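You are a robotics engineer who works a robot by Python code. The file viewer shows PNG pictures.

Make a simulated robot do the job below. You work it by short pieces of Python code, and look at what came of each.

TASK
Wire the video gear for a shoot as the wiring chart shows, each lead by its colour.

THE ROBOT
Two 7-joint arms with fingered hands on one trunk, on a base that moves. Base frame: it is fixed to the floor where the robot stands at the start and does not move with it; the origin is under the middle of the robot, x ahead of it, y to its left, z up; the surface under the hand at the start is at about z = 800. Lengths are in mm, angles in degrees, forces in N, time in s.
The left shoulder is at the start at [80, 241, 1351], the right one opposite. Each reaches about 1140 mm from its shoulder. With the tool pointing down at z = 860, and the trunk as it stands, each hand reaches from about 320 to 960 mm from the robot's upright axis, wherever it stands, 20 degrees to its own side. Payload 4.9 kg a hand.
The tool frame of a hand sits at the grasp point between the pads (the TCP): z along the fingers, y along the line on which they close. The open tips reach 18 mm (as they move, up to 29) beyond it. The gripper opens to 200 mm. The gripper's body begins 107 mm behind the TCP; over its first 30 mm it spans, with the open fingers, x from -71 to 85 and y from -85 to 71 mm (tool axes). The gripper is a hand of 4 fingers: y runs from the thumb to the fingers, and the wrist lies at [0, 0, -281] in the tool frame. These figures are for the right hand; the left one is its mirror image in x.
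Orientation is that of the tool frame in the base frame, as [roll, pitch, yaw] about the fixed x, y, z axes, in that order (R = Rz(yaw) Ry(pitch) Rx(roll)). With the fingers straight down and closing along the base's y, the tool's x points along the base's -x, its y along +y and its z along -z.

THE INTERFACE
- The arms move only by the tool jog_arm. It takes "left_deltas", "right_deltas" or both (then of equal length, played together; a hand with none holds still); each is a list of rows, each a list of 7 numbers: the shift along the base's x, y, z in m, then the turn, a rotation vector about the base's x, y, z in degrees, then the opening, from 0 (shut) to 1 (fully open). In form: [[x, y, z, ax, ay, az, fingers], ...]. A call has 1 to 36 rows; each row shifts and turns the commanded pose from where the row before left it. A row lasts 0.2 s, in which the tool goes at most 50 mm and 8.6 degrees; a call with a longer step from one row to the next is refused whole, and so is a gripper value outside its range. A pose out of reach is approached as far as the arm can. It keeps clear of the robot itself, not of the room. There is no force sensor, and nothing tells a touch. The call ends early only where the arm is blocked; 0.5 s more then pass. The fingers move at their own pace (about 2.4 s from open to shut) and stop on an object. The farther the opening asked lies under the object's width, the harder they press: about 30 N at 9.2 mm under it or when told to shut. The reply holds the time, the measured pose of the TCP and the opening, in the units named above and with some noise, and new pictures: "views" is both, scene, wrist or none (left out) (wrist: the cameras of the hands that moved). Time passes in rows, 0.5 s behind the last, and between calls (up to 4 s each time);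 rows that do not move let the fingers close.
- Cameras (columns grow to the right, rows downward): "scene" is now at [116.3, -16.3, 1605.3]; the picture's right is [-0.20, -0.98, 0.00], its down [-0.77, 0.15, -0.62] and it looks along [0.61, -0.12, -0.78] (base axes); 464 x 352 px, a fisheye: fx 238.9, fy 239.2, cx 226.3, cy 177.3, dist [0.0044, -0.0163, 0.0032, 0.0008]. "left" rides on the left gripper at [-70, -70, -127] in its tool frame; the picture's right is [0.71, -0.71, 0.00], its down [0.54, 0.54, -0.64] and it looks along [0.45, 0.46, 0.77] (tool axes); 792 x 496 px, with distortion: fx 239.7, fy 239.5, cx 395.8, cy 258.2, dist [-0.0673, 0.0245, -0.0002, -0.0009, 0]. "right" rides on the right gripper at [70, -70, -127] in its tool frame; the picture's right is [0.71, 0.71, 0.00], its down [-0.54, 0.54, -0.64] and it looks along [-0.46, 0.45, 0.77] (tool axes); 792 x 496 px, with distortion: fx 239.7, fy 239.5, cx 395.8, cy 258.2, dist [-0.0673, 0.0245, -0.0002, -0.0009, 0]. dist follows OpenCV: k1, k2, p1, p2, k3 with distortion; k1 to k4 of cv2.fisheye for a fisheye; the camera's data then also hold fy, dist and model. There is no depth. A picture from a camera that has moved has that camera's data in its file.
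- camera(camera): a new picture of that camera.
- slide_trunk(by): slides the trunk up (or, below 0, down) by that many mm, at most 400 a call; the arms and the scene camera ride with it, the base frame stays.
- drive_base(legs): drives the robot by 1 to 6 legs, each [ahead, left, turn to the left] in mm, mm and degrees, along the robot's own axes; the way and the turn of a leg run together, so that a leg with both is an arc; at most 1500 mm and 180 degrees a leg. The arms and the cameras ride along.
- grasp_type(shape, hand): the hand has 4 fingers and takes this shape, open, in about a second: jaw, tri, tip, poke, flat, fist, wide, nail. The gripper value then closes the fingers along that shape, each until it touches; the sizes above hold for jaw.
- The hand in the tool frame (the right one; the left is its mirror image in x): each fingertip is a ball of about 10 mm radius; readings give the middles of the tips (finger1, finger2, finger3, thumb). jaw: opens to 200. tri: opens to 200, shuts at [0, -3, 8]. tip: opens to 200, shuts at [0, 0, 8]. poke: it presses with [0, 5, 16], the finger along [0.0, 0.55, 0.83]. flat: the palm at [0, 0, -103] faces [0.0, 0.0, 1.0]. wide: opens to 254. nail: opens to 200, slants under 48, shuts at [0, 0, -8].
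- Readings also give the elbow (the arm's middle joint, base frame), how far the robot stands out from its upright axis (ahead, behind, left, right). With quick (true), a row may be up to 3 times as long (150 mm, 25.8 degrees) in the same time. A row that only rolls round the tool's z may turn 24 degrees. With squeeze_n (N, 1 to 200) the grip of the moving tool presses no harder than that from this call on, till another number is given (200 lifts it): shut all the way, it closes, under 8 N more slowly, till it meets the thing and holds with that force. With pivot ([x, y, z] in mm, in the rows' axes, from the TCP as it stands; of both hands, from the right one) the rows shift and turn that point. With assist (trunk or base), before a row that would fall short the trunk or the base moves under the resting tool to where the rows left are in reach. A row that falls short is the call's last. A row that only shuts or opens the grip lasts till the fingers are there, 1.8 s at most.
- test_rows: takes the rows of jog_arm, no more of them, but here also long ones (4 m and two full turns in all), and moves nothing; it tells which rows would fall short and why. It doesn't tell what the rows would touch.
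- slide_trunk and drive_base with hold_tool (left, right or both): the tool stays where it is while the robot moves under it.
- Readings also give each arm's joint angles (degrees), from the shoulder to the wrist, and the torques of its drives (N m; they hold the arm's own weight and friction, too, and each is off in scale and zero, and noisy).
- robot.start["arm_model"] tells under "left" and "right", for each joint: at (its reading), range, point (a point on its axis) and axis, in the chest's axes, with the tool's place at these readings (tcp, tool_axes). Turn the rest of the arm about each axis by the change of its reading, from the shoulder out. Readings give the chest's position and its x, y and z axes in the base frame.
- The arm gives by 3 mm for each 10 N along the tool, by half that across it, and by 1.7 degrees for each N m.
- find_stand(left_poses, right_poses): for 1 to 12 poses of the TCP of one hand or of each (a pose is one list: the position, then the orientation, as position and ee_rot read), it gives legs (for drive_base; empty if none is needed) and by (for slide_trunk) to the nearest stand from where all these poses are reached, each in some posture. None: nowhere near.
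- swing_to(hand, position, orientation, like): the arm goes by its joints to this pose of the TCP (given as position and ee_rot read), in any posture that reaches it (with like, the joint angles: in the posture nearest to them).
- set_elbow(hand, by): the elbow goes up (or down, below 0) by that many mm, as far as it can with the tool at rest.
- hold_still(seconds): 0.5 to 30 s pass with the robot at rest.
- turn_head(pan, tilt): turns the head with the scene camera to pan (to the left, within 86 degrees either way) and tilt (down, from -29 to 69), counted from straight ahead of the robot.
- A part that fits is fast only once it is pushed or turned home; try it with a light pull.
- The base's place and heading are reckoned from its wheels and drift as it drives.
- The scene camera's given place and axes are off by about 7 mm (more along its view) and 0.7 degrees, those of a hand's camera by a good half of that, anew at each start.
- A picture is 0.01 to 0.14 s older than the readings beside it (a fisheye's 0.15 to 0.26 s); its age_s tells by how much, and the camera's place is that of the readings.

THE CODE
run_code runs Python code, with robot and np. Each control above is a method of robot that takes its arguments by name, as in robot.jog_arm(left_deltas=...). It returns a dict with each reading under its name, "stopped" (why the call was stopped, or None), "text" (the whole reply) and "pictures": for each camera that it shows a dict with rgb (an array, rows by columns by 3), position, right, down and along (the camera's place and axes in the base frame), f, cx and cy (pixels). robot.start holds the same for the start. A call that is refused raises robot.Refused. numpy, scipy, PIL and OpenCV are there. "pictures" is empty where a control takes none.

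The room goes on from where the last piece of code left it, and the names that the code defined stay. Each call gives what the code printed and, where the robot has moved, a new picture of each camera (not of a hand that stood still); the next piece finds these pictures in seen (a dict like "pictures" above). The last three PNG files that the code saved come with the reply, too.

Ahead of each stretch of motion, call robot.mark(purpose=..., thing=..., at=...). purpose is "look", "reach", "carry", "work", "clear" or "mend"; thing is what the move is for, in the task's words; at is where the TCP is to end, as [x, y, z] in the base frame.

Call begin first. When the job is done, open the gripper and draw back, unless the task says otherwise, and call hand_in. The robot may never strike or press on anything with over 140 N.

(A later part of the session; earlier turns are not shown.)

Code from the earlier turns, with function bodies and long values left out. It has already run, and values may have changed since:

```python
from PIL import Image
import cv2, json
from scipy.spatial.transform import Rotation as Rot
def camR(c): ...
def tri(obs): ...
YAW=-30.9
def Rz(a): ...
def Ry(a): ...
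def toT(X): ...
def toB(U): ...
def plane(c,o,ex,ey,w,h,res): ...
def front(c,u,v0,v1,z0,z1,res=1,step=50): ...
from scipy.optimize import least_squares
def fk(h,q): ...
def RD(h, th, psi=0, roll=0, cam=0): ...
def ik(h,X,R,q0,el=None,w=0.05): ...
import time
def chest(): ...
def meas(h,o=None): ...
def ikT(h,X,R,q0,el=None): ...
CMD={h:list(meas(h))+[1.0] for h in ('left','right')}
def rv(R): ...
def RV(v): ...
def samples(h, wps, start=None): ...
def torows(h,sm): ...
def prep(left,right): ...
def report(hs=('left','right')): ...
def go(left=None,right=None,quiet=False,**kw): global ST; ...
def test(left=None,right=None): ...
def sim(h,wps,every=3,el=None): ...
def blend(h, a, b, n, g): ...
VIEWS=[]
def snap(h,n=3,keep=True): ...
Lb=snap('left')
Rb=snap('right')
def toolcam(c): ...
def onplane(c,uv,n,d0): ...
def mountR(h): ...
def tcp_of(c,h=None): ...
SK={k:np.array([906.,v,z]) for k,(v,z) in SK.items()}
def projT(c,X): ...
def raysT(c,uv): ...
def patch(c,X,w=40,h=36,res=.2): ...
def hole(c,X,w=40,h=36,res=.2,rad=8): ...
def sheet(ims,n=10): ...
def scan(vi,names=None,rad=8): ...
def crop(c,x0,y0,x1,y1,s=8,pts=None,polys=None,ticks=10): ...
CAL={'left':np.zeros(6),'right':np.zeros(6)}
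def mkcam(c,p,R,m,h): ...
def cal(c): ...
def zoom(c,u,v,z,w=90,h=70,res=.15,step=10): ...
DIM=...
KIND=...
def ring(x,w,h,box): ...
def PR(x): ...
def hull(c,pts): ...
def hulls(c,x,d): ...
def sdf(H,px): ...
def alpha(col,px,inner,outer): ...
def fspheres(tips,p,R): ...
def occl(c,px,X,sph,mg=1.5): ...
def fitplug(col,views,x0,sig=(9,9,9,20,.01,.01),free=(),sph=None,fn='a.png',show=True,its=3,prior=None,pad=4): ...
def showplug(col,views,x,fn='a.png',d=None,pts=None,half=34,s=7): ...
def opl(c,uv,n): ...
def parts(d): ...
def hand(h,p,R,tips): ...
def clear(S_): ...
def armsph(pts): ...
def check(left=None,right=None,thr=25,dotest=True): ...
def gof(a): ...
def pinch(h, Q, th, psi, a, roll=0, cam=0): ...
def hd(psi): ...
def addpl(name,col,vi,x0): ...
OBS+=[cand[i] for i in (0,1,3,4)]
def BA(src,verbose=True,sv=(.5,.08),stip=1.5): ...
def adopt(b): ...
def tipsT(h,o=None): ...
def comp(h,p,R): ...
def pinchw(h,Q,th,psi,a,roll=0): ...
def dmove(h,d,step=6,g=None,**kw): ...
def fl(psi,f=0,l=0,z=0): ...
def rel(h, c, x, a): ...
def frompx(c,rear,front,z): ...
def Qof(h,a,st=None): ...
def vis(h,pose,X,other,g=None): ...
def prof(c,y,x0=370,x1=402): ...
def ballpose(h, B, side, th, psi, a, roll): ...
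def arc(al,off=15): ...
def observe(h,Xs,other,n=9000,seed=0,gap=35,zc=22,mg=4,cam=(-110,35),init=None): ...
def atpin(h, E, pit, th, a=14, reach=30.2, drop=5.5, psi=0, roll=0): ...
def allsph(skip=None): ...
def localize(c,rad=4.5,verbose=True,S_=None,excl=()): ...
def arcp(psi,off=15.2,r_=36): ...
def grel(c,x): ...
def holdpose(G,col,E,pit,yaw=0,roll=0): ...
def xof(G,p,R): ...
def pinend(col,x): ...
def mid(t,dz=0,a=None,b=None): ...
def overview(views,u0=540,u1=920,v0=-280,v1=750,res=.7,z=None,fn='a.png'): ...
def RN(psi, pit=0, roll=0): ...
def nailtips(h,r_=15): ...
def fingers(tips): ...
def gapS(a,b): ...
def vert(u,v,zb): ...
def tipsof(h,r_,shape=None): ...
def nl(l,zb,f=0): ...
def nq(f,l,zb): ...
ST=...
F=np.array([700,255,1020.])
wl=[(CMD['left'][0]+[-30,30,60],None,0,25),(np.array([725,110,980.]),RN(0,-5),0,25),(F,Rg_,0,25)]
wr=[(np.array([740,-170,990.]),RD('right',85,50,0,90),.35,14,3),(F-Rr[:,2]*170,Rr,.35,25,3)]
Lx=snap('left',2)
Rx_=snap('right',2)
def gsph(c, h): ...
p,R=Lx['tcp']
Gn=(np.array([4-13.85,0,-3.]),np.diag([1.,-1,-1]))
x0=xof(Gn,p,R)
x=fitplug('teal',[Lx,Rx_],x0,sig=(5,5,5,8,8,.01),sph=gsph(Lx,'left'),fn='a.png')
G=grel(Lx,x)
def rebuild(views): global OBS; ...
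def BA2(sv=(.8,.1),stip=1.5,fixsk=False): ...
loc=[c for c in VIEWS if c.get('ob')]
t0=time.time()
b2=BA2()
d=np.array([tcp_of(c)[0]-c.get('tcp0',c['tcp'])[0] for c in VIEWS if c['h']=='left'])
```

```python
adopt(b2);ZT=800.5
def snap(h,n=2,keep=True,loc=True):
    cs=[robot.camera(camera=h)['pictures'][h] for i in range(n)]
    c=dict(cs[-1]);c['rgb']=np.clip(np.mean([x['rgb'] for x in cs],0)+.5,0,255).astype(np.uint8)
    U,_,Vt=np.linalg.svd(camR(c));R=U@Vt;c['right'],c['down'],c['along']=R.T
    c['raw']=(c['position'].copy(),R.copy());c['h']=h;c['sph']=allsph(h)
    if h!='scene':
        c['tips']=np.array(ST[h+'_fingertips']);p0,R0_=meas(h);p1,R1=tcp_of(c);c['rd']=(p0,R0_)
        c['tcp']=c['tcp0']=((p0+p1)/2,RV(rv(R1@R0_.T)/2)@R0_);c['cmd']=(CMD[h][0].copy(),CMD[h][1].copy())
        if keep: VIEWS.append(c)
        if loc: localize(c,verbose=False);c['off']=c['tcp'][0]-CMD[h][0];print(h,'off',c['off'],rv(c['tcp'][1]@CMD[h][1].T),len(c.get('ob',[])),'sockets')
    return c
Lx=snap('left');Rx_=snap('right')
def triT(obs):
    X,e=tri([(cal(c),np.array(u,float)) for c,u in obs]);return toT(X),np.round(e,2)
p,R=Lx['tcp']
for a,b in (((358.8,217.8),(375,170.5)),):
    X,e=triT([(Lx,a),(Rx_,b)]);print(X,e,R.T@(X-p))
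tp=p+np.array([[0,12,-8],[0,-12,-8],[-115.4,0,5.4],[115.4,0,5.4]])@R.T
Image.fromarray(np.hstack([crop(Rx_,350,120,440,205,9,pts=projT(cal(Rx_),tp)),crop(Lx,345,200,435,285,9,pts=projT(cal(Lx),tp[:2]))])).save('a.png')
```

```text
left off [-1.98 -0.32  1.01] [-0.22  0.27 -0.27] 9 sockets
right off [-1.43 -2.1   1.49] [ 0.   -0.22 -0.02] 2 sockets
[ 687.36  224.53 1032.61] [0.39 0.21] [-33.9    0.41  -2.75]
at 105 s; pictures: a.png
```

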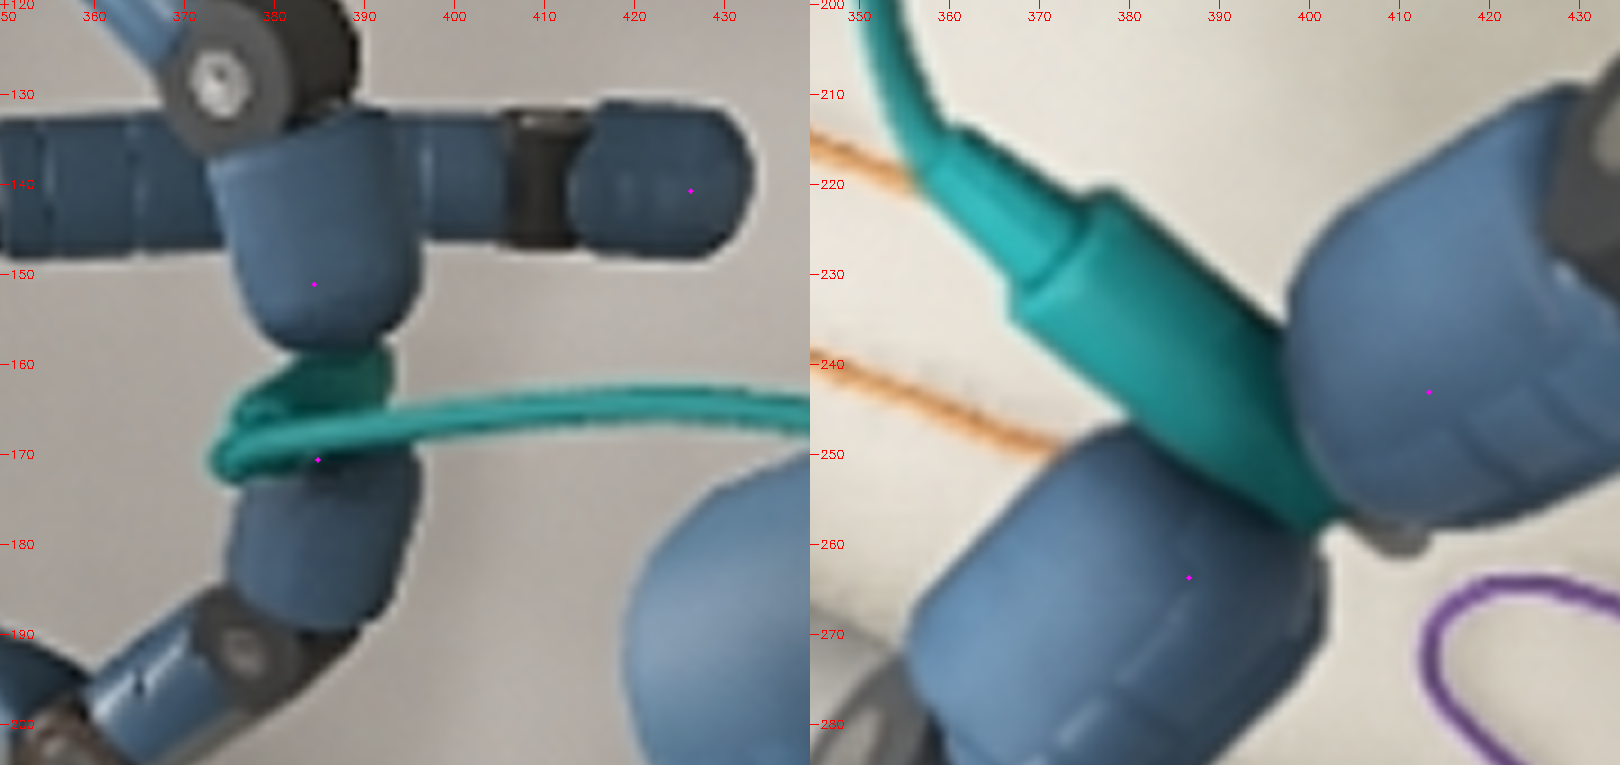

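```python
G=(np.array([4.8-13.85,0.3,-2.8]),np.diag([1.,-1,-1]));x=xof(G,*Lx['tcp']);print(x)
def recv(h,x,al,back,cam):
    Rr=Rz(x[3])@Ry(-x[4]-al)@Ry(-90)@RD(h,0,0,0,cam);return x[:3]+PR(x)[:,0]*(13.85-back)-8*Rr[:,2],Rr
pr,Rr=recv('right',x,15,20.5,90);pr=pr-Rx_['off'];gl=hand('left',*Lx['tcp'],np.array(ST['left_fingertips']))
print([gapS(gl,hand('right',pr-Rr[:,2]*d,Rr,tipsof('right',r_))) for d,r_ in ((130,50),(100,50),(80,50),(60,50),(40,50),(20,30),(6,26),(0,26),(0,15))])
robot.mark(purpose="reach",thing="teal lead, first plug, in the other hand",at=toB(pr).tolist())
go(None,[(pr-Rr[:,2]*135,Rr,.4,25),(pr-Rr[:,2]*35,None,None,25),(pr-Rr[:,2]*5,None,.17,10)],squeeze_n=200)
Ly=snap('left');Ry_=snap('right');print(ST['left_fingertips'])
Image.fromarray(np.hstack([crop(Ry_,320,170,460,310,6),crop(Ly,310,160,450,300,6)])).save('a.png')
```

```text
[ 695.54  247.07 1026.1    69.78  -15.3     0.19]
[(np.float64(26.6), 3, 36), (np.float64(13.6), 4, 36), (np.float64(16.6), 5, 37), (np.float64(23.0), 8, 40), (np.float64(27.4), 5, 49), (np.float64(14.5), 0, 72), (np.float64(1.1), 0, 72), (np.float64(-4.7), 0, 72), (np.float64(-4.7), 0, 72)]
right pos [ 689.89  230.04 1026.6 ] err [-0.38 -0.92  0.17] rot [ 0.21 -0.08  0.19] gap 33.3 q [  80.3   14.4 -127.5  121.4 -127.3   27.8    8. ] el [ 338.05 -344.61  914.2 ]
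left off [-1.57 -0.29  0.52] [-0.22  0.24 -0.09] 4 sockets
right off [-1.02 -1.1  -0.46] [ 0.24 -0.09  0.1 ] 3 sockets
[[-115.4, 0.4, 5.3], [-0.2, 12.0, -8.3], [114.4, 0.2, 6.0], [-0.6, -11.6, -7.9]]
at 108 s; pictures: scene, right, a.png
```

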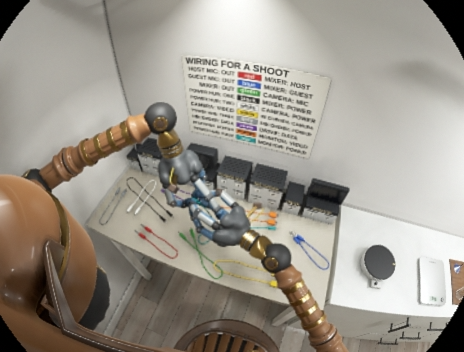

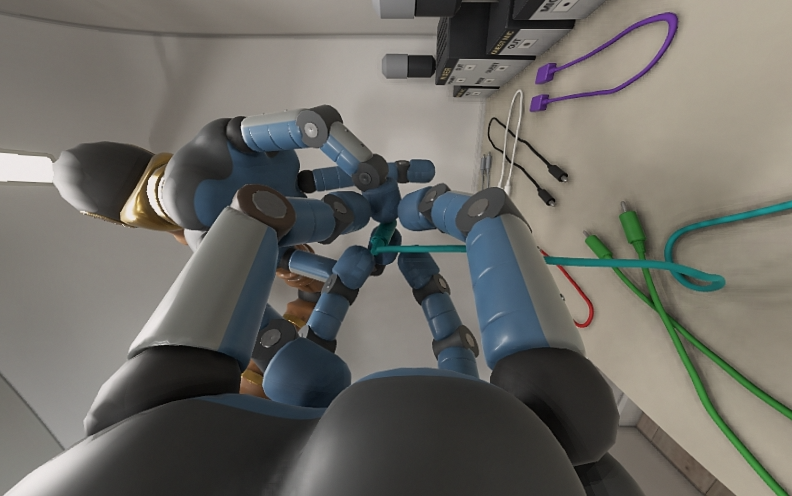

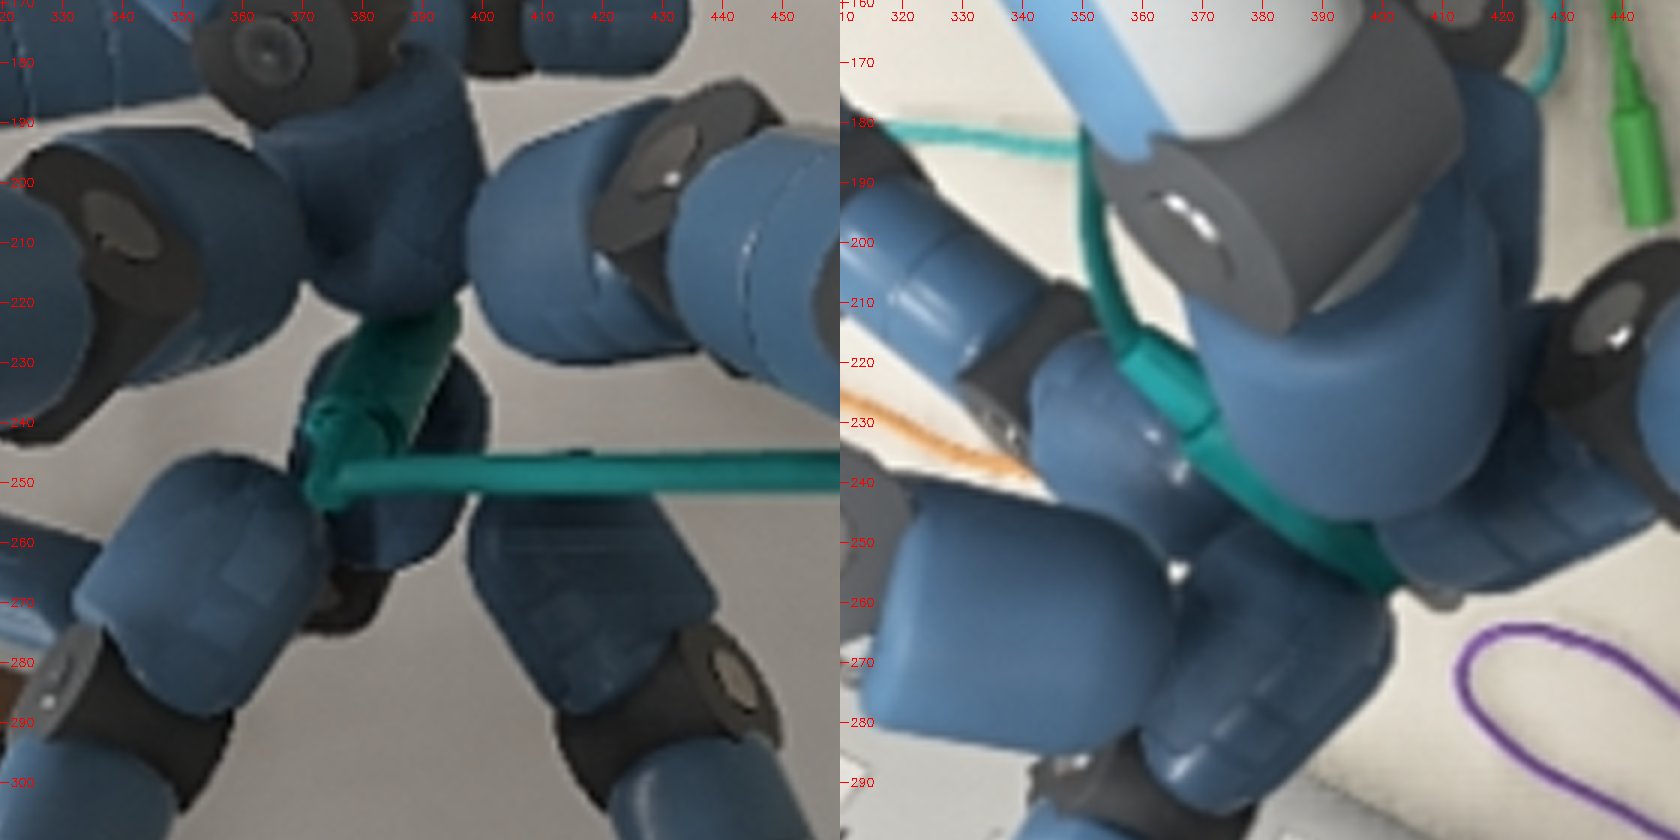

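```python
x=xof(G,*Ly['tcp']);p,R=Ry_['tcp']
print('ring centre px',projT(cal(Ry_),p+8*R[:,2]),'pred neck px',projT(cal(Ry_),x[:3]-PR(x)[:,0]*24.85))
X,e=triT([(Ly,(358.8,217.8)),(Ry_,(373.8,251))]);print(X,e,X-(x[:3]-PR(x)[:,0]*24.85))
C=x[:3]+PR(x)[:,0]*(13.85-20.5)+(X-(x[:3]-PR(x)[:,0]*24.85));print(Rz(-x[3])@(C-(p+8*R[:,2])))
Image.fromarray(crop(Ry_,350,200,420,270,11,polys=hulls(cal(Ry_),x,DIM['dc']),pts=projT(cal(Ry_),p+8*R[:,2]))).save('a.png')
```

```text
ring centre px [[384.96 238.62]] pred neck px [[374.69 250.19]]
[ 687.47  224.56 1032.84] [0.44 0.41] [-0.29 -0.02  0.68]
[ 3.97 -0.13  2.07]
at 108 s; pictures: a.png
```

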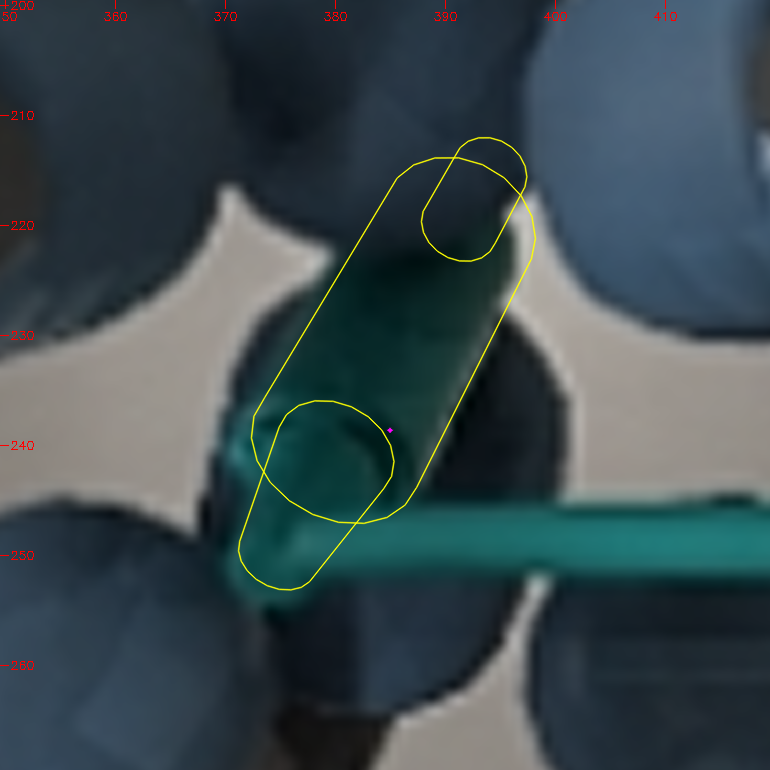

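```python
go(None,[(CMD['right'][0]+fl(x[3],4.3,-.1,1.8),None,None),(None,None,None),(None,None,0)],squeeze_n=12);print(ST['right_fingertips'],ST['right_finger_gap'],ST['left_fingertips'])
Rz_=snap('right');Lz=snap('left')
Image.fromarray(np.hstack([crop(Rz_,320,170,460,310,6),crop(Lz,310,160,450,300,6)])).save('a.png')
```

```text
right pos [ 692.65  232.62 1027.8 ] err [ 0.81 -2.34 -0.43] rot [ 0.24 -0.2   0.02] gap 0.1 q [  79.9   13.7 -126.7  121.  -127.3   28.3    7.5] el [ 340.53 -339.4   910.3 ]
[[14.1, 0.6, 10.7], [1.2, 14.8, 11.8], [-13.9, -2.2, 10.2], [0.6, -11.7, 10.0]] 0.1 [[-115.4, 0.4, 5.3], [1.0, 12.0, -8.8], [114.4, 0.2, 6.0], [0.0, -12.2, -9.1]]
right off [ 0.12 -2.86 -0.31] [ 0.26 -0.2   0.06] 3 sockets
left off [-1.58  0.34  0.48] [-0.13  0.27  0.06] 5 sockets
at 110 s; pictures: scene, right, a.png
```

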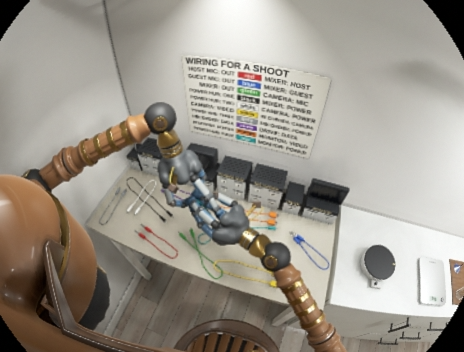

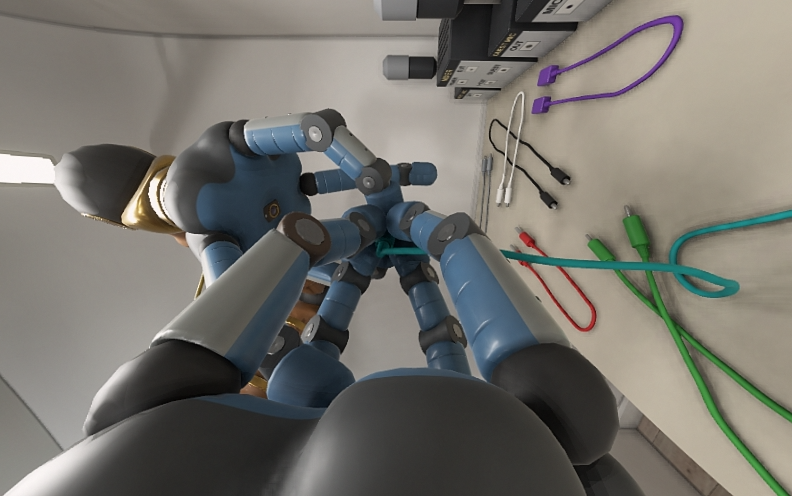

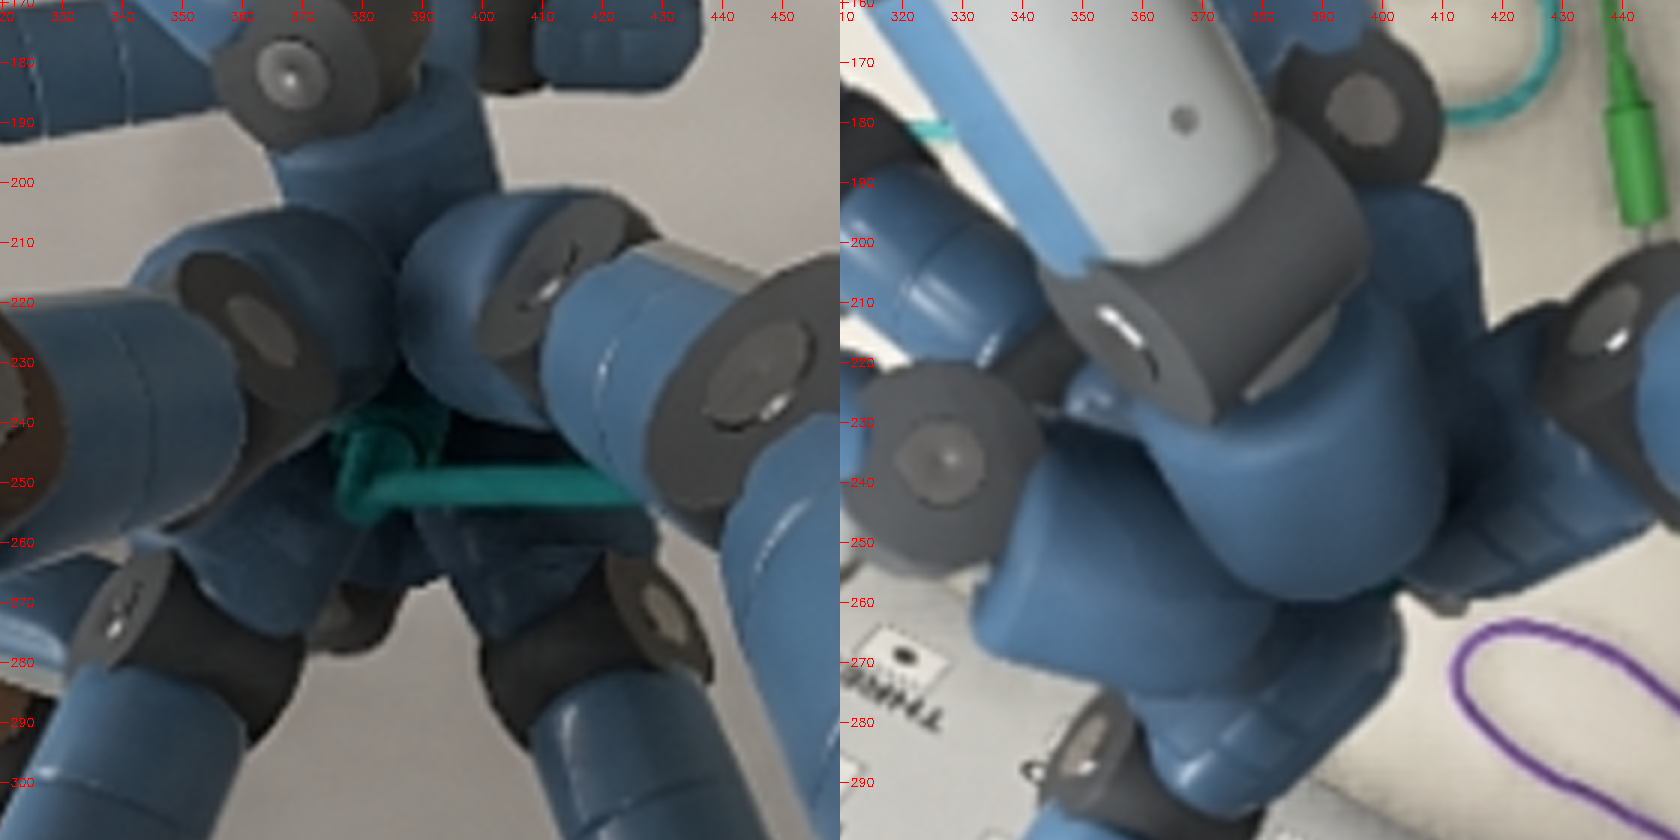

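```python
pL,RL=CMD['left'][:2];fw=RL[:,0];upv=-RL[:,2]
robot.mark(purpose="clear",thing="teal lead, first plug",at=toB(pL+fw*110+upv*80).tolist())
go([(pL+fw*8,None,.16),(pL+fw*28+upv*15,None,None),(pL+fw*40+upv*55,None,None),(pL+fw*120+upv*70,None,None)],None,squeeze_n=200);print(ST['right_fingertips'],ST['left_fingertips'])
Ra2=snap('right');La2=snap('left');p,R=Ra2['tcp'];m=projT(cal(La2),p+20*R[:,2])[0].astype(int);print(m)
Image.fromarray(np.hstack([crop(Ra2,340,190,440,290,8),crop(La2,m[0]-50,m[1]-50,m[0]+50,m[1]+50,8)])).save('a.png')
```

```text
left pos [ 745.24  377.84 1058.8 ] err [-0.6  -3.11  2.24] rot [-0.44  0.26 -0.13] gap 31.3 q [ 80.7  76.3 -82.6 116.6  95.8 -98.4  17.1] el [ 410.95  639.63 1250.2 ]
[[13.1, 1.3, 10.5], [1.2, 14.8, 11.8], [-11.9, -0.9, 9.6], [0.3, -10.7, 9.8]] [[-144.9, 0.0, -12.8], [0.3, 25.7, -8.1], [139.6, -0.7, -7.8], [-0.3, -26.1, -7.3]]
right off [ 0.09 -0.71 -1.18] [ 0.21 -0.1   0.09] 3 sockets
left off [-1.07 -3.66  0.83] [-0.52  0.29 -0.08] 11 sockets
[273  88]
at 112 s; pictures: scene, left, a.png
```

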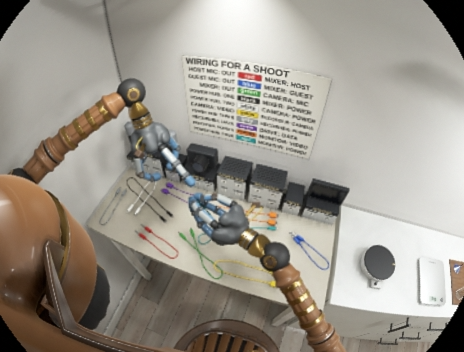

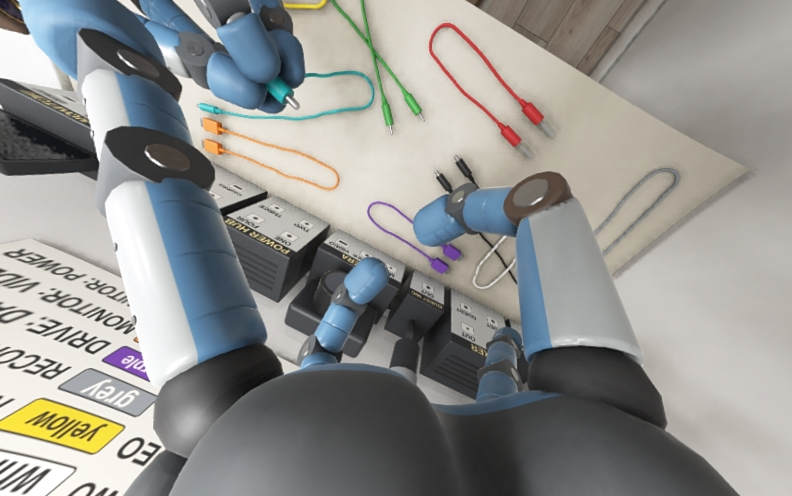

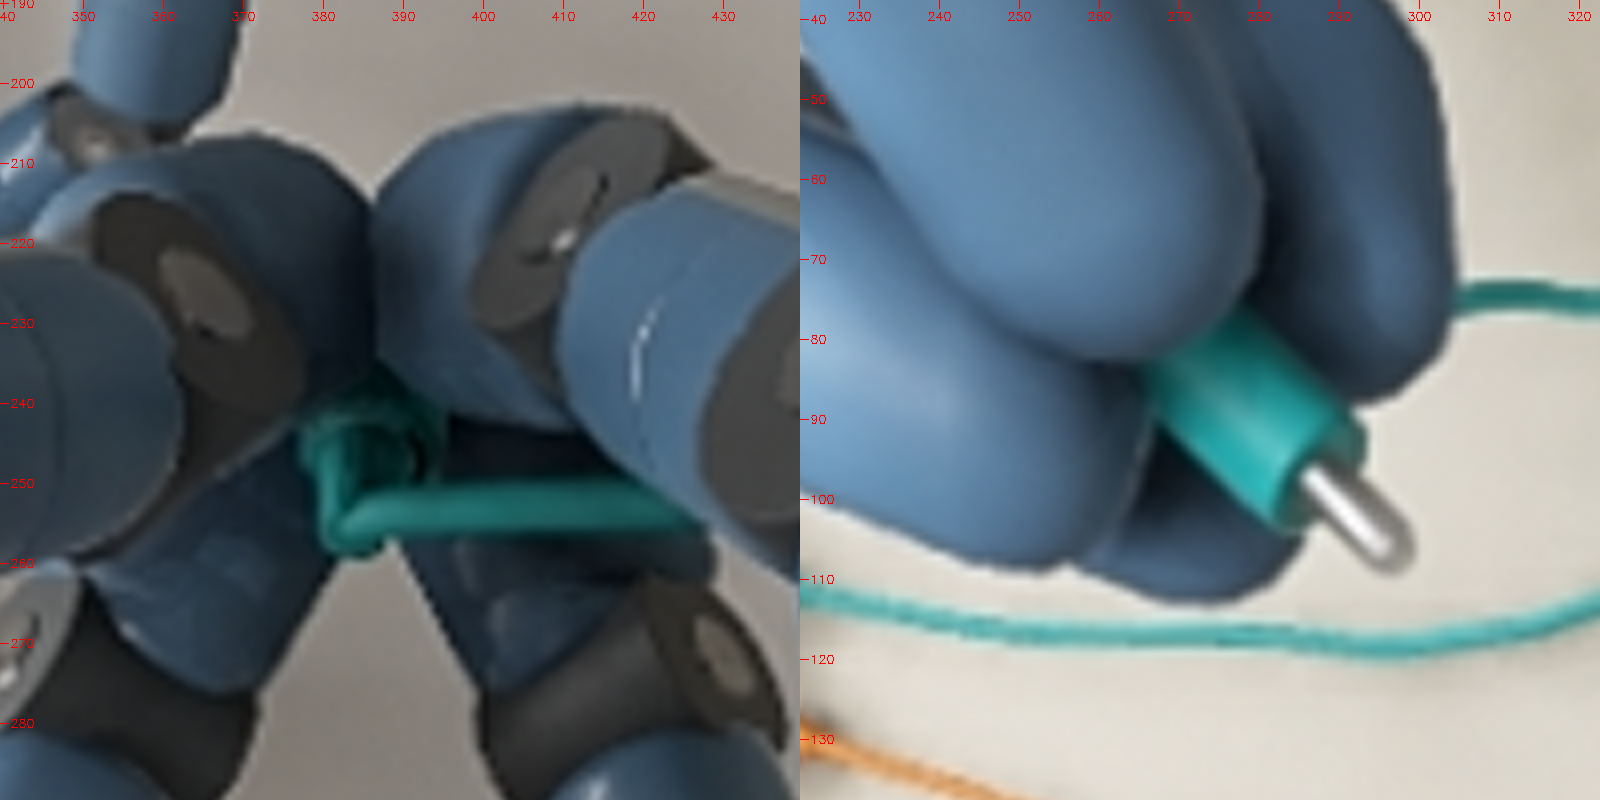

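```python
RC=np.array([[0,0,1.],[1,0,0],[0,1,0]]).T   # plug axes in the tool frame when it stands along z
def cagefit(col,own,obs,G0,fn='a.png',sig=(1.5,1.5,1.5,8,8,.01),neck=None):
    p,R=own['tcp'];x0=xof(G0,p,R);sp=fspheres(own['tips'],p,R);sp[:,3]-=1.5
    def prior(y):
        r_=[]
        if neck is not None: r_+=list((projT(cal(own),y[:3]-PR(y)[:,0]*(DIM[KIND[col]]['L']/2+11))[0]-neck)/.12)
        return np.array(r_)
    x=fitplug(col,obs,x0,sig=sig,sph=sp,prior=prior,show=False);G=grel(own,x)
    print('plug',x,'\n in hand: centre',G[0],'axis',G[1][:,0]*100,'pin end',R.T@(pinend(col,x)-p))
    if fn: showplug(col,[own]+obs,x,fn,half=36)
    return x,G
p,R=Ra2['tcp'];Rl=Rz(x[3])@Ry(-x[4]-12);G0=(np.array([0,0,8+6.6]),R.T@Rl)
x,Gc=cagefit('teal',Ra2,[La2],G0,neck=np.array([383.7,253.5]),sig=(3,3,3,10,10,.01))
tc=mkcam(Rb,np.zeros(3),np.eye(3),CAL['right'],'right')
print(opl(tc,[(446,330),(429,273)],[1,0,0]),opl(tc,[(317,330),(345,273)],[0,1,0]))
```

```text
plug [ 696.42  245.87 1026.06   76.57   -2.34    0.  ] 
 in hand: centre [ 0.85  0.54 12.45] axis [-5.43 11.04 99.24] pin end [-0.34  2.95 34.13]
[[  0.    57.58 -38.19]
 [  0.    47.62   8.9 ]] [[-66.02   0.   -34.6 ]
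 [-44.97   0.     6.78]]
at 112 s; pictures: a.png
```

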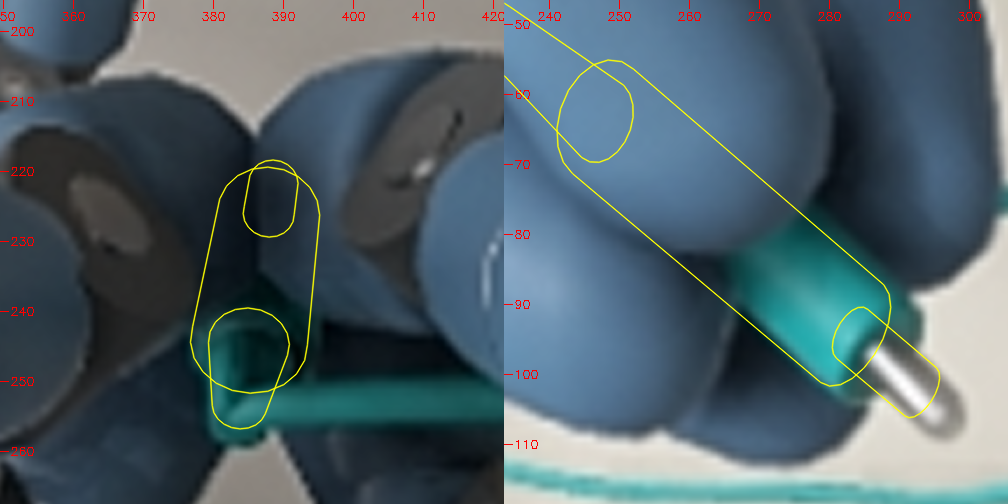

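```python
def kpfit(col,own,obs,G0,fn='a.png',sig=(2,2,2,8,8,.01),half=30,s=8):
    # obs: (view, distance along the axis from the front face, pixel[, sigma])
    p,R=own['tcp'];x0=xof(G0,p,R);L=DIM[KIND[col]]['L']/2;cs=[cal(o[0]) for o in obs]
    def f(y): return np.r_[np.concatenate([(projT(c,y[:3]+PR(y)@(np.r_[o[1],0,0][:3]+[L,0,0]))[0]-o[2])/(o[3] if len(o)>3 else .35) for c,o in zip(cs,obs)]),(y-x0)/np.array(sig)]
    s_=least_squares(f,x0);x=s_.x;G=grel(own,x)
    print('res',s_.fun[:-6]*.35,'plug',x,'\n in hand: centre',G[0],'axis',G[1][:,0]*100,'pin end',R.T@(pinend(col,x)-p),'| pin at',pinend(col,x))
    vs=[];[vs.append(o[0]) for o in obs if not any(o[0] is v for v in vs)]
    if fn: showplug(col,vs,x,fn,half=half,s=s)
    return x,G
x,Gc=kpfit('teal',Ra2,[(Ra2,-38.7,(383.7,253.7)),(Ra2,-27.7,(385.3,246.3),.6),(La2,0,(286.3,97.3)),(La2,5.3,(295.7,105.7))],G0,sig=(3,3,3,10,10,.01))
```

```text
res [-0.16  0.52  0.13 -1.14  1.57  1.12 -1.53 -1.27] plug [ 696.57  249.2  1025.32   71.78   -4.76    0.  ] 
 in hand: centre [ 0.66  1.78 15.63] axis [ 3.44  8.13 99.61] pin end [ 1.41  3.55 37.4 ] | pin at [ 703.37  269.89 1023.5 ]
at 112 s; pictures: a.png
```

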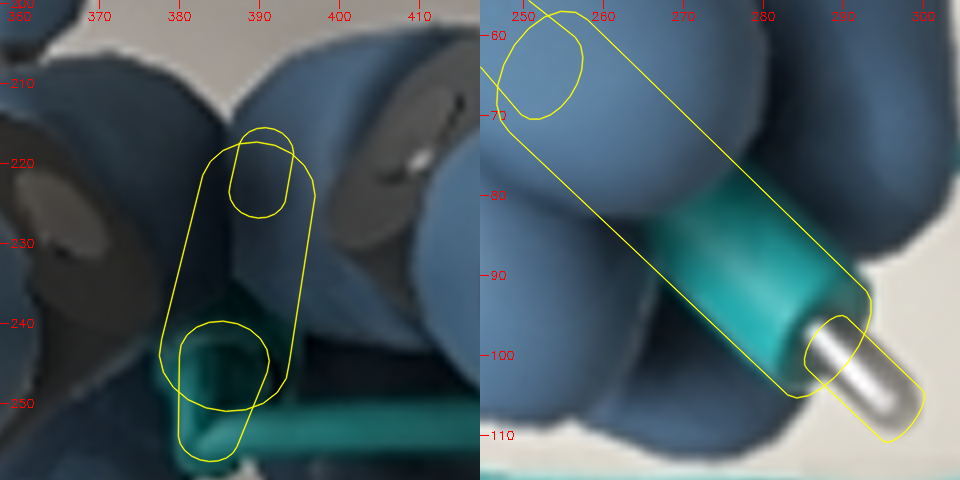

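```python
DIM['dc'].update(tl=8.8)
def cagepose(h,G,col,E,al,cam,psi=0):
    R=RD(h,90-al,psi,0,cam);d=DIM[KIND[col]];return np.array(E)-R@(G[0]+G[1][:,0]*(d['L']/2+d['tl'])),R
def freeview(o_,Y,S_):
    d=(Y-o_)/np.linalg.norm(Y-o_);v=S_[:,:3]-o_;t=v@d;k=(t>22)&(t<np.linalg.norm(Y-o_))
    return (np.sqrt(np.maximum((v**2).sum(1)-t**2,0))-S_[:,3])[k].min() if k.any() else 99
def observeN(h,Xs,other,n=8000,seed=0,gap=30,zc=25,elev=(25,50),yaw=(-120,120),near=None):
    rs=np.random.RandomState(seed);s_=1 if h=='left' else -1;best=(-9,);X=Xs[0]
    H0=hand(h,np.zeros(3),np.eye(3),tipsof(h,10+100*CMD[h][2]))
    lo=np.array([-200,60,10,yaw[0],-30,-45.]);hi=np.array([-20,330,160,yaw[1],30,45.])
    for i in range(n):
        y=lo+(hi-lo)*rs.rand(6) if i<n/2 or best[0]<-8 else np.clip(best[1]+(hi-lo)*rs.randn(6)*.04,lo,hi)
        p=X+y[:3]*[1,s_,1];R=RN(s_*y[3],y[4],s_*y[5]);c=mkcam(Lb,p,R,CAL[h],h);uv=projT(c,np.r_[[X],X+np.eye(3)])
        if not(70<uv[0,0]<722 and 50<uv[0,1]<440): continue
        o_=toT(c['position']);el=np.degrees(np.arcsin((o_-X)[2]/np.linalg.norm(o_-X)))
        if not elev[0]<el<elev[1]: continue
        J=(uv[1:]-uv[0]).T;sc=abs(np.linalg.det(J[:,[0,2]]))**.5-.004*np.hypot(y[4],y[5])
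        if sc<=best[0]: continue
        a=np.c_[p+H0[:,:3]@R.T,H0[:,3]];fr=min(min(freeview(o_,Y,a[:-3])-6,freeview(o_,Y,other)) for Y in Xs);sc-=.3*max(0,5-fr)
        if sc<=best[0] or min(v[0] for v in clear(a).values())<zc or gapS(a,other)[0]<gap: continue
        best=(sc,y,p,R,fr,uv[0],el,o_)
    print(best[0],best[1],best[4:]);return best[2],best[3]
Sx=SK['moPOWER'];pe,Re_=cagepose('right',Gc,'teal',Sx-[12,0,0],17,90)
oth=hand('right',pe+[12,0,0],Re_,tipsof('right',13));print({k:round(v[0],1) for k,v in clear(oth).items() if v[0]<25})
pl=observeN('left',[Sx-[4,0,0],Sx,Sx-[10,0,0]],oth,yaw=(-120,0));pl2=observeN('left',[Sx-[4,0,0],Sx,Sx-[10,0,0]],oth,yaw=(0,120))
```

```text
{'table': np.float64(10.9), 'mon': np.float64(15.3)}
2.305678325815565 [-119.67  171.05   79.54 -116.36   20.22  -14.8 ] (np.float64(10.77692741878699), array([719.9 ,  55.51]), np.float64(35.20136777736325), array([912.36,  76.26, 994.06]))
0.7464418028979334 [-71.68 303.79 144.3  110.52 -21.37  27.84] (np.float64(5.091825439146167), array([208.23,  52.25]), np.float64(45.39846330845166), array([ 832.68,  148.89, 1142.83]))
at 112 s; pictures: none, as the robot has not moved
```

```python
def observeN(h,Xs,other,n=6000,seed=0,gap=30,zc=25,elev=(25,50),yaw=(-120,120),umax=845):
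    rs=np.random.RandomState(seed);s_=1 if h=='left' else -1;best=(-9,);X=Xs[0]
    H0=hand(h,np.zeros(3),np.eye(3),tipsof(h,10+100*CMD[h][2]))
    lo=np.array([-230,60,10,yaw[0],-30,-45.]);hi=np.array([-20,330,160,yaw[1],30,45.])
    for i in range(n):
        y=lo+(hi-lo)*rs.rand(6) if i<n/2 or best[0]<-8 else np.clip(best[1]+(hi-lo)*rs.randn(6)*.04,lo,hi)
        p=X+y[:3]*[1,s_,1];R=RN(s_*y[3],y[4],s_*y[5]);c=mkcam(Lb,p,R,CAL[h],h);uv=projT(c,np.r_[[X],X+np.eye(3)])
        if not(70<uv[0,0]<722 and 50<uv[0,1]<440): continue
        o_=toT(c['position']);el=np.degrees(np.arcsin((o_-X)[2]/np.linalg.norm(o_-X)))
        if not elev[0]<el<elev[1] or o_[0]>umax: continue
        J=(uv[1:]-uv[0]).T;sc=abs(np.linalg.det(J[:,[0,2]]))**.5-.01*np.hypot(y[4],y[5])
        if sc<=best[0]: continue
        a=np.c_[p+H0[:,:3]@R.T,H0[:,3]];fr=min(min(freeview(o_,Y,a[:-3])-6,freeview(o_,Y,other)) for Y in Xs);sc-=.3*max(0,5-fr)
        if sc<=best[0] or min(v[0] for v in clear(a).values())<zc or gapS(a,other)[0]<gap: continue
        best=(sc,y,p,R,fr,uv[0],el,o_)
    print(best[0],best[1],best[4:]);return best[2],best[3]
pl=observeN('left',[Sx-[4,0,0],Sx,Sx-[10,0,0]],oth,yaw=(-125,-30))
wr=[(np.array([720,60,990.]),RD('right',88,45,0,90),0,30),(np.array([800,-125,900.]),RD('right',76,5,0,90),0,30),(pe+[-20,0,5],Re_,0,25),(pe,None,0,10)]
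wl=[(np.array([735,370,1060.]),RN(30,-5),None,30),(np.array([730,260,1020.]),RN(-40,0),None,30),(pl[0]+[0,70,30],pl[1],None,30),(*pl,None,25)]
check(wl,wr,thr=25)
```

```text
1.949962007759484 [-145.35  203.68   62.1  -125.     -1.39    6.86] (np.float64(5.5493301552858885), array([721.48,  50.56]), np.float64(39.81914473212106), array([ 834.21,   85.6 , 1037.35]))
{'hands': (32.7, 28.0), ('right', 'table'): (7.2, 28.0, 12.0)}
left qmin [  41.   77. -107.  117.   65. -105. -137.    0.] qmax [ 79.  79. -82. 130.  94. -79.  11.   0.] end [  41.   79. -107.  123.   65.  -79. -129.    0.]
right qmin [  87.   16. -147.  116. -164.   16.   12.    0.] qmax [ 107.   33. -125.  130. -132.   36.   62.  124.] end [ 107.   24. -125.  116. -164.   33.   57.  118.]
29 rows: right hand would fall short: row 6, 7, 8, 9, 10, 11, 12, 13, 14, 15, 16, 17, 18 (row 6: joint 3, 5 at its end (1 is at the shoulder); short by 26.0 mm and 4.0 degrees; another posture of the arm reaches the last pose; with assist the robot looks for a place from which the rows are in reach)
left
at 112 s; pictures: scene
```

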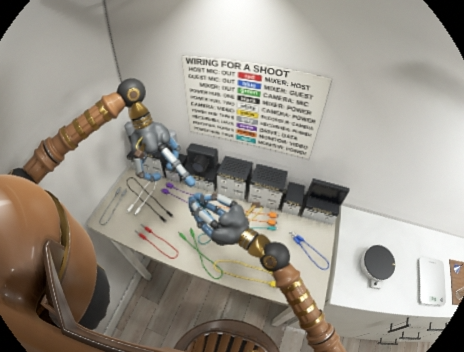

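```python
q=np.array(ST['right_joint angles']);p,R=CMD['right'][:2]
for el in range(910,1320,40):
    q,e,pts=ikT('right',p,R,q,el);print(el,q.round(),round(e,1),pts[3].round())
for el in (1100,1230):
  for q0 in ([30,76,-130,110,-60,-40,0],[30,76,-130,110,60,40,-100]):
    q,e,pts=ikT('right',p,R,q0,el);print(el,q.round(),round(e,1),pts[3].round())
q,e,pts=ikT('right',pe,Re_,[30,76,-130,110,0,-60,0],1230);print(q.round(),e,pts[3].round())
```

```text
910 [  80.   13. -126.  121. -127.   29.    7.] 0.0 [ 338. -331.  908.]
950 [  55.   29. -114.  121. -153.   17.   45.] 0.0 [ 437. -404.  950.]
990 [  52.   32. -114.  121. -164.   15.   59.] 0.1 [ 459. -415.  962.]
1030 [  52.   32. -114.  121. -164.   15.   59.] 0.3 [ 459. -415.  963.]
1070 [  52.   32. -114.  121. -164.   15.   59.] 0.4 [ 459. -415.  963.]
1110 [  52.   32. -114.  121. -164.   15.   59.] 0.6 [ 460. -415.  963.]
1150 [  52.   32. -114.  121. -164.   15.   59.] 0.7 [ 460. -415.  963.]
1190 [  52.   32. -114.  121. -164.   15.   59.] 0.9 [ 461. -416.  964.]
1230 [  52.   33. -114.  121. -164.   15.   59.] 1.0 [ 461. -416.  964.]
1270 [  52.   33. -114.  121. -164.   15.   59.] 1.2 [ 461. -416.  964.]
1310 [  51.   33. -114.  121. -164.   15.   59.] 1.4 [ 462. -416.  964.]
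1100 [  33.   59. -120.  121.  -52.  -29.  -33.] 0.0 [ 620. -437. 1100.]
1100 [  33.   59. -120.  121.  -52.  -29.  -33.] 0.0 [ 620. -437. 1100.]
1230 [  19.   78. -130.  121.  -58.  -49.  -10.] 0.0 [ 709. -374. 1229.]
1230 [  19.   78. -130.  121.  -58.  -49.  -10.] 0.0 [ 708. -374. 1229.]
[  25.   78. -147.  117.  -17.  -97.    0.] 0.03178470047842262 [ 688. -427. 1223.]
at 112 s; pictures: none, as the robot has not moved
```

```python
def fkT(h,q):
    c,A=chest();p,R,pts=fk(h,q);return toT(c+A@p),Rz(-YAW)@A@R,toT(pts@A.T+c)
def swingcheck(h,p,R,like,el):
    q1,e,_=ikT(h,p,R,like,el);q0=np.array(ST[h+'_joint angles']);o='left' if h=='right' else 'right'
    so=np.r_[hand(o,*meas(o),np.array(ST[o+'_fingertips'])),armsph(fkT(o,np.array(ST[o+'_joint angles']))[2])]
    for t in np.linspace(0,1,9):
        pp,RR,pts=fkT(h,q0+(q1-q0)*t);a=np.r_[hand(h,pp,RR,np.array(ST[h+'_fingertips'])),armsph(pts)]
        print(pp.round(),RR[:,2].round(2),min((round(float(v[0])),k) for k,v in clear(a).items()),gapS(a,so)[0])
    print(q1.round(),e);return q1
def swing(h,p,R,q):
    global ST
    ST=robot.swing_to(hand=h,position=toB(p).tolist(),orientation=Rot.from_matrix(Rz(YAW)@R).as_euler('xyz',degrees=True).tolist(),like=[float(t) for t in q])
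    print(ST['stopped']);CMD[h][0],CMD[h][1]=np.array(p,float),R;report([h])
pw,Rw=np.array([790,-70,950.]),RD('right',76,20,0,90)
q1=swingcheck('right',pw,Rw,[25,76,-135,120,-35,-75,-5],1200)
```

```text
[ 688.  236. 1029.] [ 0.35  0.94 -0.  ] (134, 'table') 44.2
[ 659.  223. 1052.] [0.32 0.94 0.14] (135, 'table') 38.1
[ 647.  201. 1065.] [0.35 0.91 0.22] (138, 'table') 50.3
[ 653.  172. 1065.] [0.42 0.87 0.25] (144, 'table') 69.4
[ 672.  140. 1051.] [0.52 0.83 0.21] (142, 'table') 94.4
[ 700.  102. 1025.] [0.64 0.76 0.12] (139, 'table') 135.6
[731.  56. 993.] [ 0.75  0.67 -0.01] (124, 'table') 186.4
[762.  -1. 964.] [ 0.84  0.52 -0.14] (105, 'table') 237.8
[790. -70. 950.] [ 0.91  0.33 -0.24] (101, 'table') 295.0
[  42.   75. -141.  133.  -37.  -83.  -24.] 0.0001508443943174969
at 112 s; pictures: none, as the robot has not moved
```

```python
robot.mark(purpose="carry",thing="teal lead, first plug",at=toB(pe).tolist())
swing('right',pw,Rw,q1);print(ST['right_fingertips'])
wr=[(pe+[-25,5,15],Re_,0,25),(pe,None,0,10)]
wl=[(np.array([735,300,1030.]),RN(0,-5),None,45),(np.array([740,190,970.]),RN(-65,0),None,45),(*pl,None,25)]
check(wl,wr,thr=25)
```

```text
Traceback (most recent call last):
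  File "code75", line 3, in <module>
    swing('right',pw,Rw,q1);print(ST['right_fingertips'])
    ~~~~~^^^^^^^^^^^^^^^^^^
  File "code74", line 13, in swing
    ST=robot.swing_to(hand=h,position=toB(p).tolist(),orientation=Rot.from_matrix(Rz(YAW)@R).as_euler('xyz',degrees=True).tolist(),like=[float(t) for t in q])
Refused: it found no way there; nothing moved
at 112 s; pictures: scene
```

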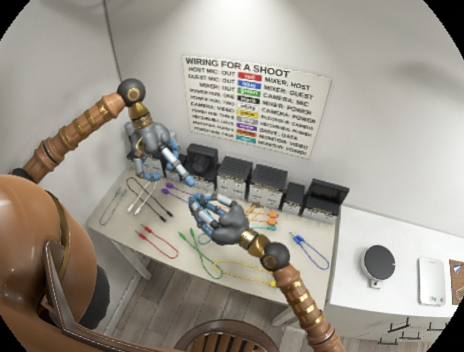

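```python
robot.mark(purpose="look",thing="teal plug at its socket",at=toB(pl[0]).tolist())
wl=[(np.array([745,400,1070.]),RN(40,-8),None,45),(np.array([735,400,1040.]),RN(0,0),None,45)]
check(wl,None,thr=25,dotest=False);go(wl)
robot.mark(purpose="carry",thing="teal lead, first plug",at=toB(pe).tolist())
try: swing('right',pw,Rw,q1);print(ST['right_fingertips'])
except robot.Refused as e: print(e)
```

```text
{'hands': (37.1, 0.0)}
left qmin [  78.   76.  -86.  116.   81. -106.  -47.    0.] qmax [  81.   77.  -81.  124.   94. -100.   10.    0.] end [  81.   77.  -86.  124.   81. -101.  -47.    0.]
left pos [ 734.36  400.7  1041.1 ] err [-0.64  0.7   1.1 ] rot [-0.1  0.3 -0.3] gap 31.4 q [ 81.7  81.9 -88.7 124.9  84.2 -95.9 -47.1] el [ 407.26  646.97 1290.6 ]
it found no way there; nothing moved
at 114 s; pictures: scene, left
```

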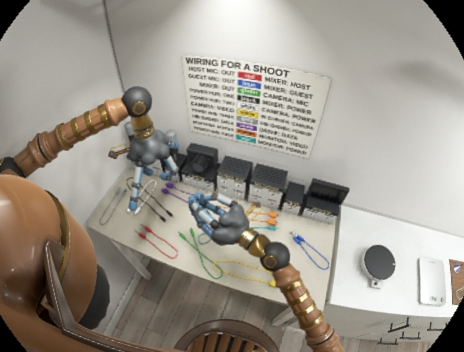

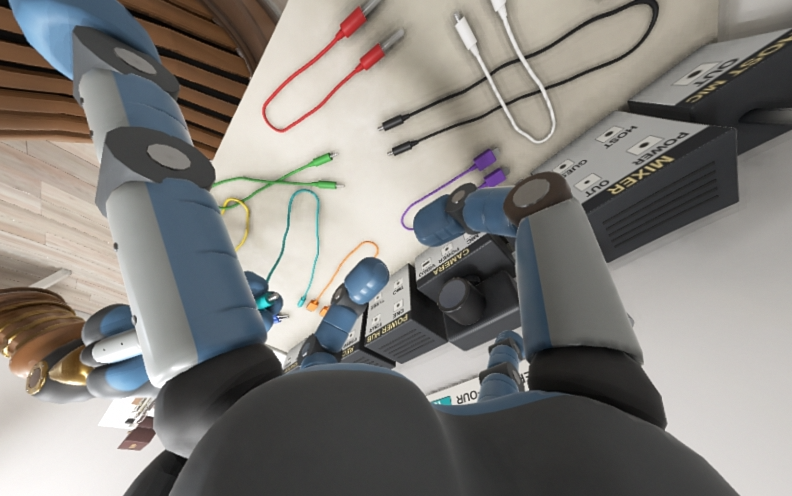

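```python
report()
print(ST['text'])
cs=robot.camera(camera='scene')['pictures']['scene']
Image.fromarray(cv2.resize(cs['rgb'],None,fx=2.5,fy=2.5,interpolation=cv2.INTER_CUBIC)).save('a.png')
cr=snap('right');Image.fromarray(cv2.resize(cr['rgb'],None,fx=1.6,fy=1.6,interpolation=cv2.INTER_CUBIC)).save('b.png')
cl=snap('left');Image.fromarray(cv2.resize(cl['rgb'],None,fx=1.6,fy=1.6,interpolation=cv2.INTER_CUBIC)).save('c.png')
```

```text
left pos [ 734.36  400.7  1041.1 ] err [-0.64  0.7   1.1 ] rot [-0.1  0.3 -0.3] gap 31.4 q [ 81.7  81.9 -88.7 124.9  84.2 -95.9 -47.1] el [ 407.26  646.97 1290.6 ]
right pos [ 691.54  234.29 1027.3 ] err [-0.3  -0.67 -0.93] rot [ 0.21 -0.08  0.19] gap 0.1 q [  81.2   13.  -127.6  120.9 -126.9   28.9    6.7] el [ 339.28 -333.03  909.6 ]
time_s: 114.2
left_position: [835.9, -33.3, 1041.1]
left_ee_rot: [179.9, 0.3, -31.2]
left_finger_gap: 31.4
left_shape: nail
left_fingertips: [[-145.9, -0.7, -12.7], [0.3, 25.7, -8.1], [143.1, -0.1, -10.8], [-0.3, -26.1, -7.3]]
left_joint angles: [81.7, 81.9, -88.7, 124.9, 84.2, -95.9, -47.1]
left_joint torques: [1.63, 22.32, 15.62, 0.96, -0.28, -0.26, 0.09]
left_elbow: [681.7, 346.0, 1290.6]
right_position: [713.7, -154.1, 1027.3]
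right_ee_rot: [-90.1, 45.0, -51.0]
right_finger_gap: 0.1
right_shape: jaw
right_fingertips: [[13.1, 1.3, 10.5], [1.2, 14.8, 11.8], [-11.9, -0.9, 9.6], [0.3, -10.7, 9.8]]
right_joint angles: [81.2, 13.0, -127.6, 120.9, -126.9, 28.9, 6.7]
right_joint torques: [0.67, -5.38, 3.02, 16.89, 0.87, -0.85, -0.23]
right_elbow: [120.1, -460.0, 909.6]
left joints allow a turn about the tool's z of: [120.0, -220.0]
trunk travel left (down, up): [-369.0, 471.0]
robot x, y, heading: [173.0, -132.4, -31.0]
stands out: [674.0, 300.0, 761.0, 393.0]
chest position: [177.6, -127.8, 1350.3]
chest axes: [[0.8545, -0.5195, -0.0025], [0.5195, 0.8545, -0.0021], [0.0033, 0.0005, 1.0]]
head pan, tilt: [19.9, 47.9]
right off [-0.17 -0.75 -0.77] [ 0.22 -0.12  0.11] 3 sockets
left off [-0.46 -0.93  0.94] [-0.07  0.27 -0.33] 10 sockets
at 114 s; pictures: a.png, b.png, c.png
```

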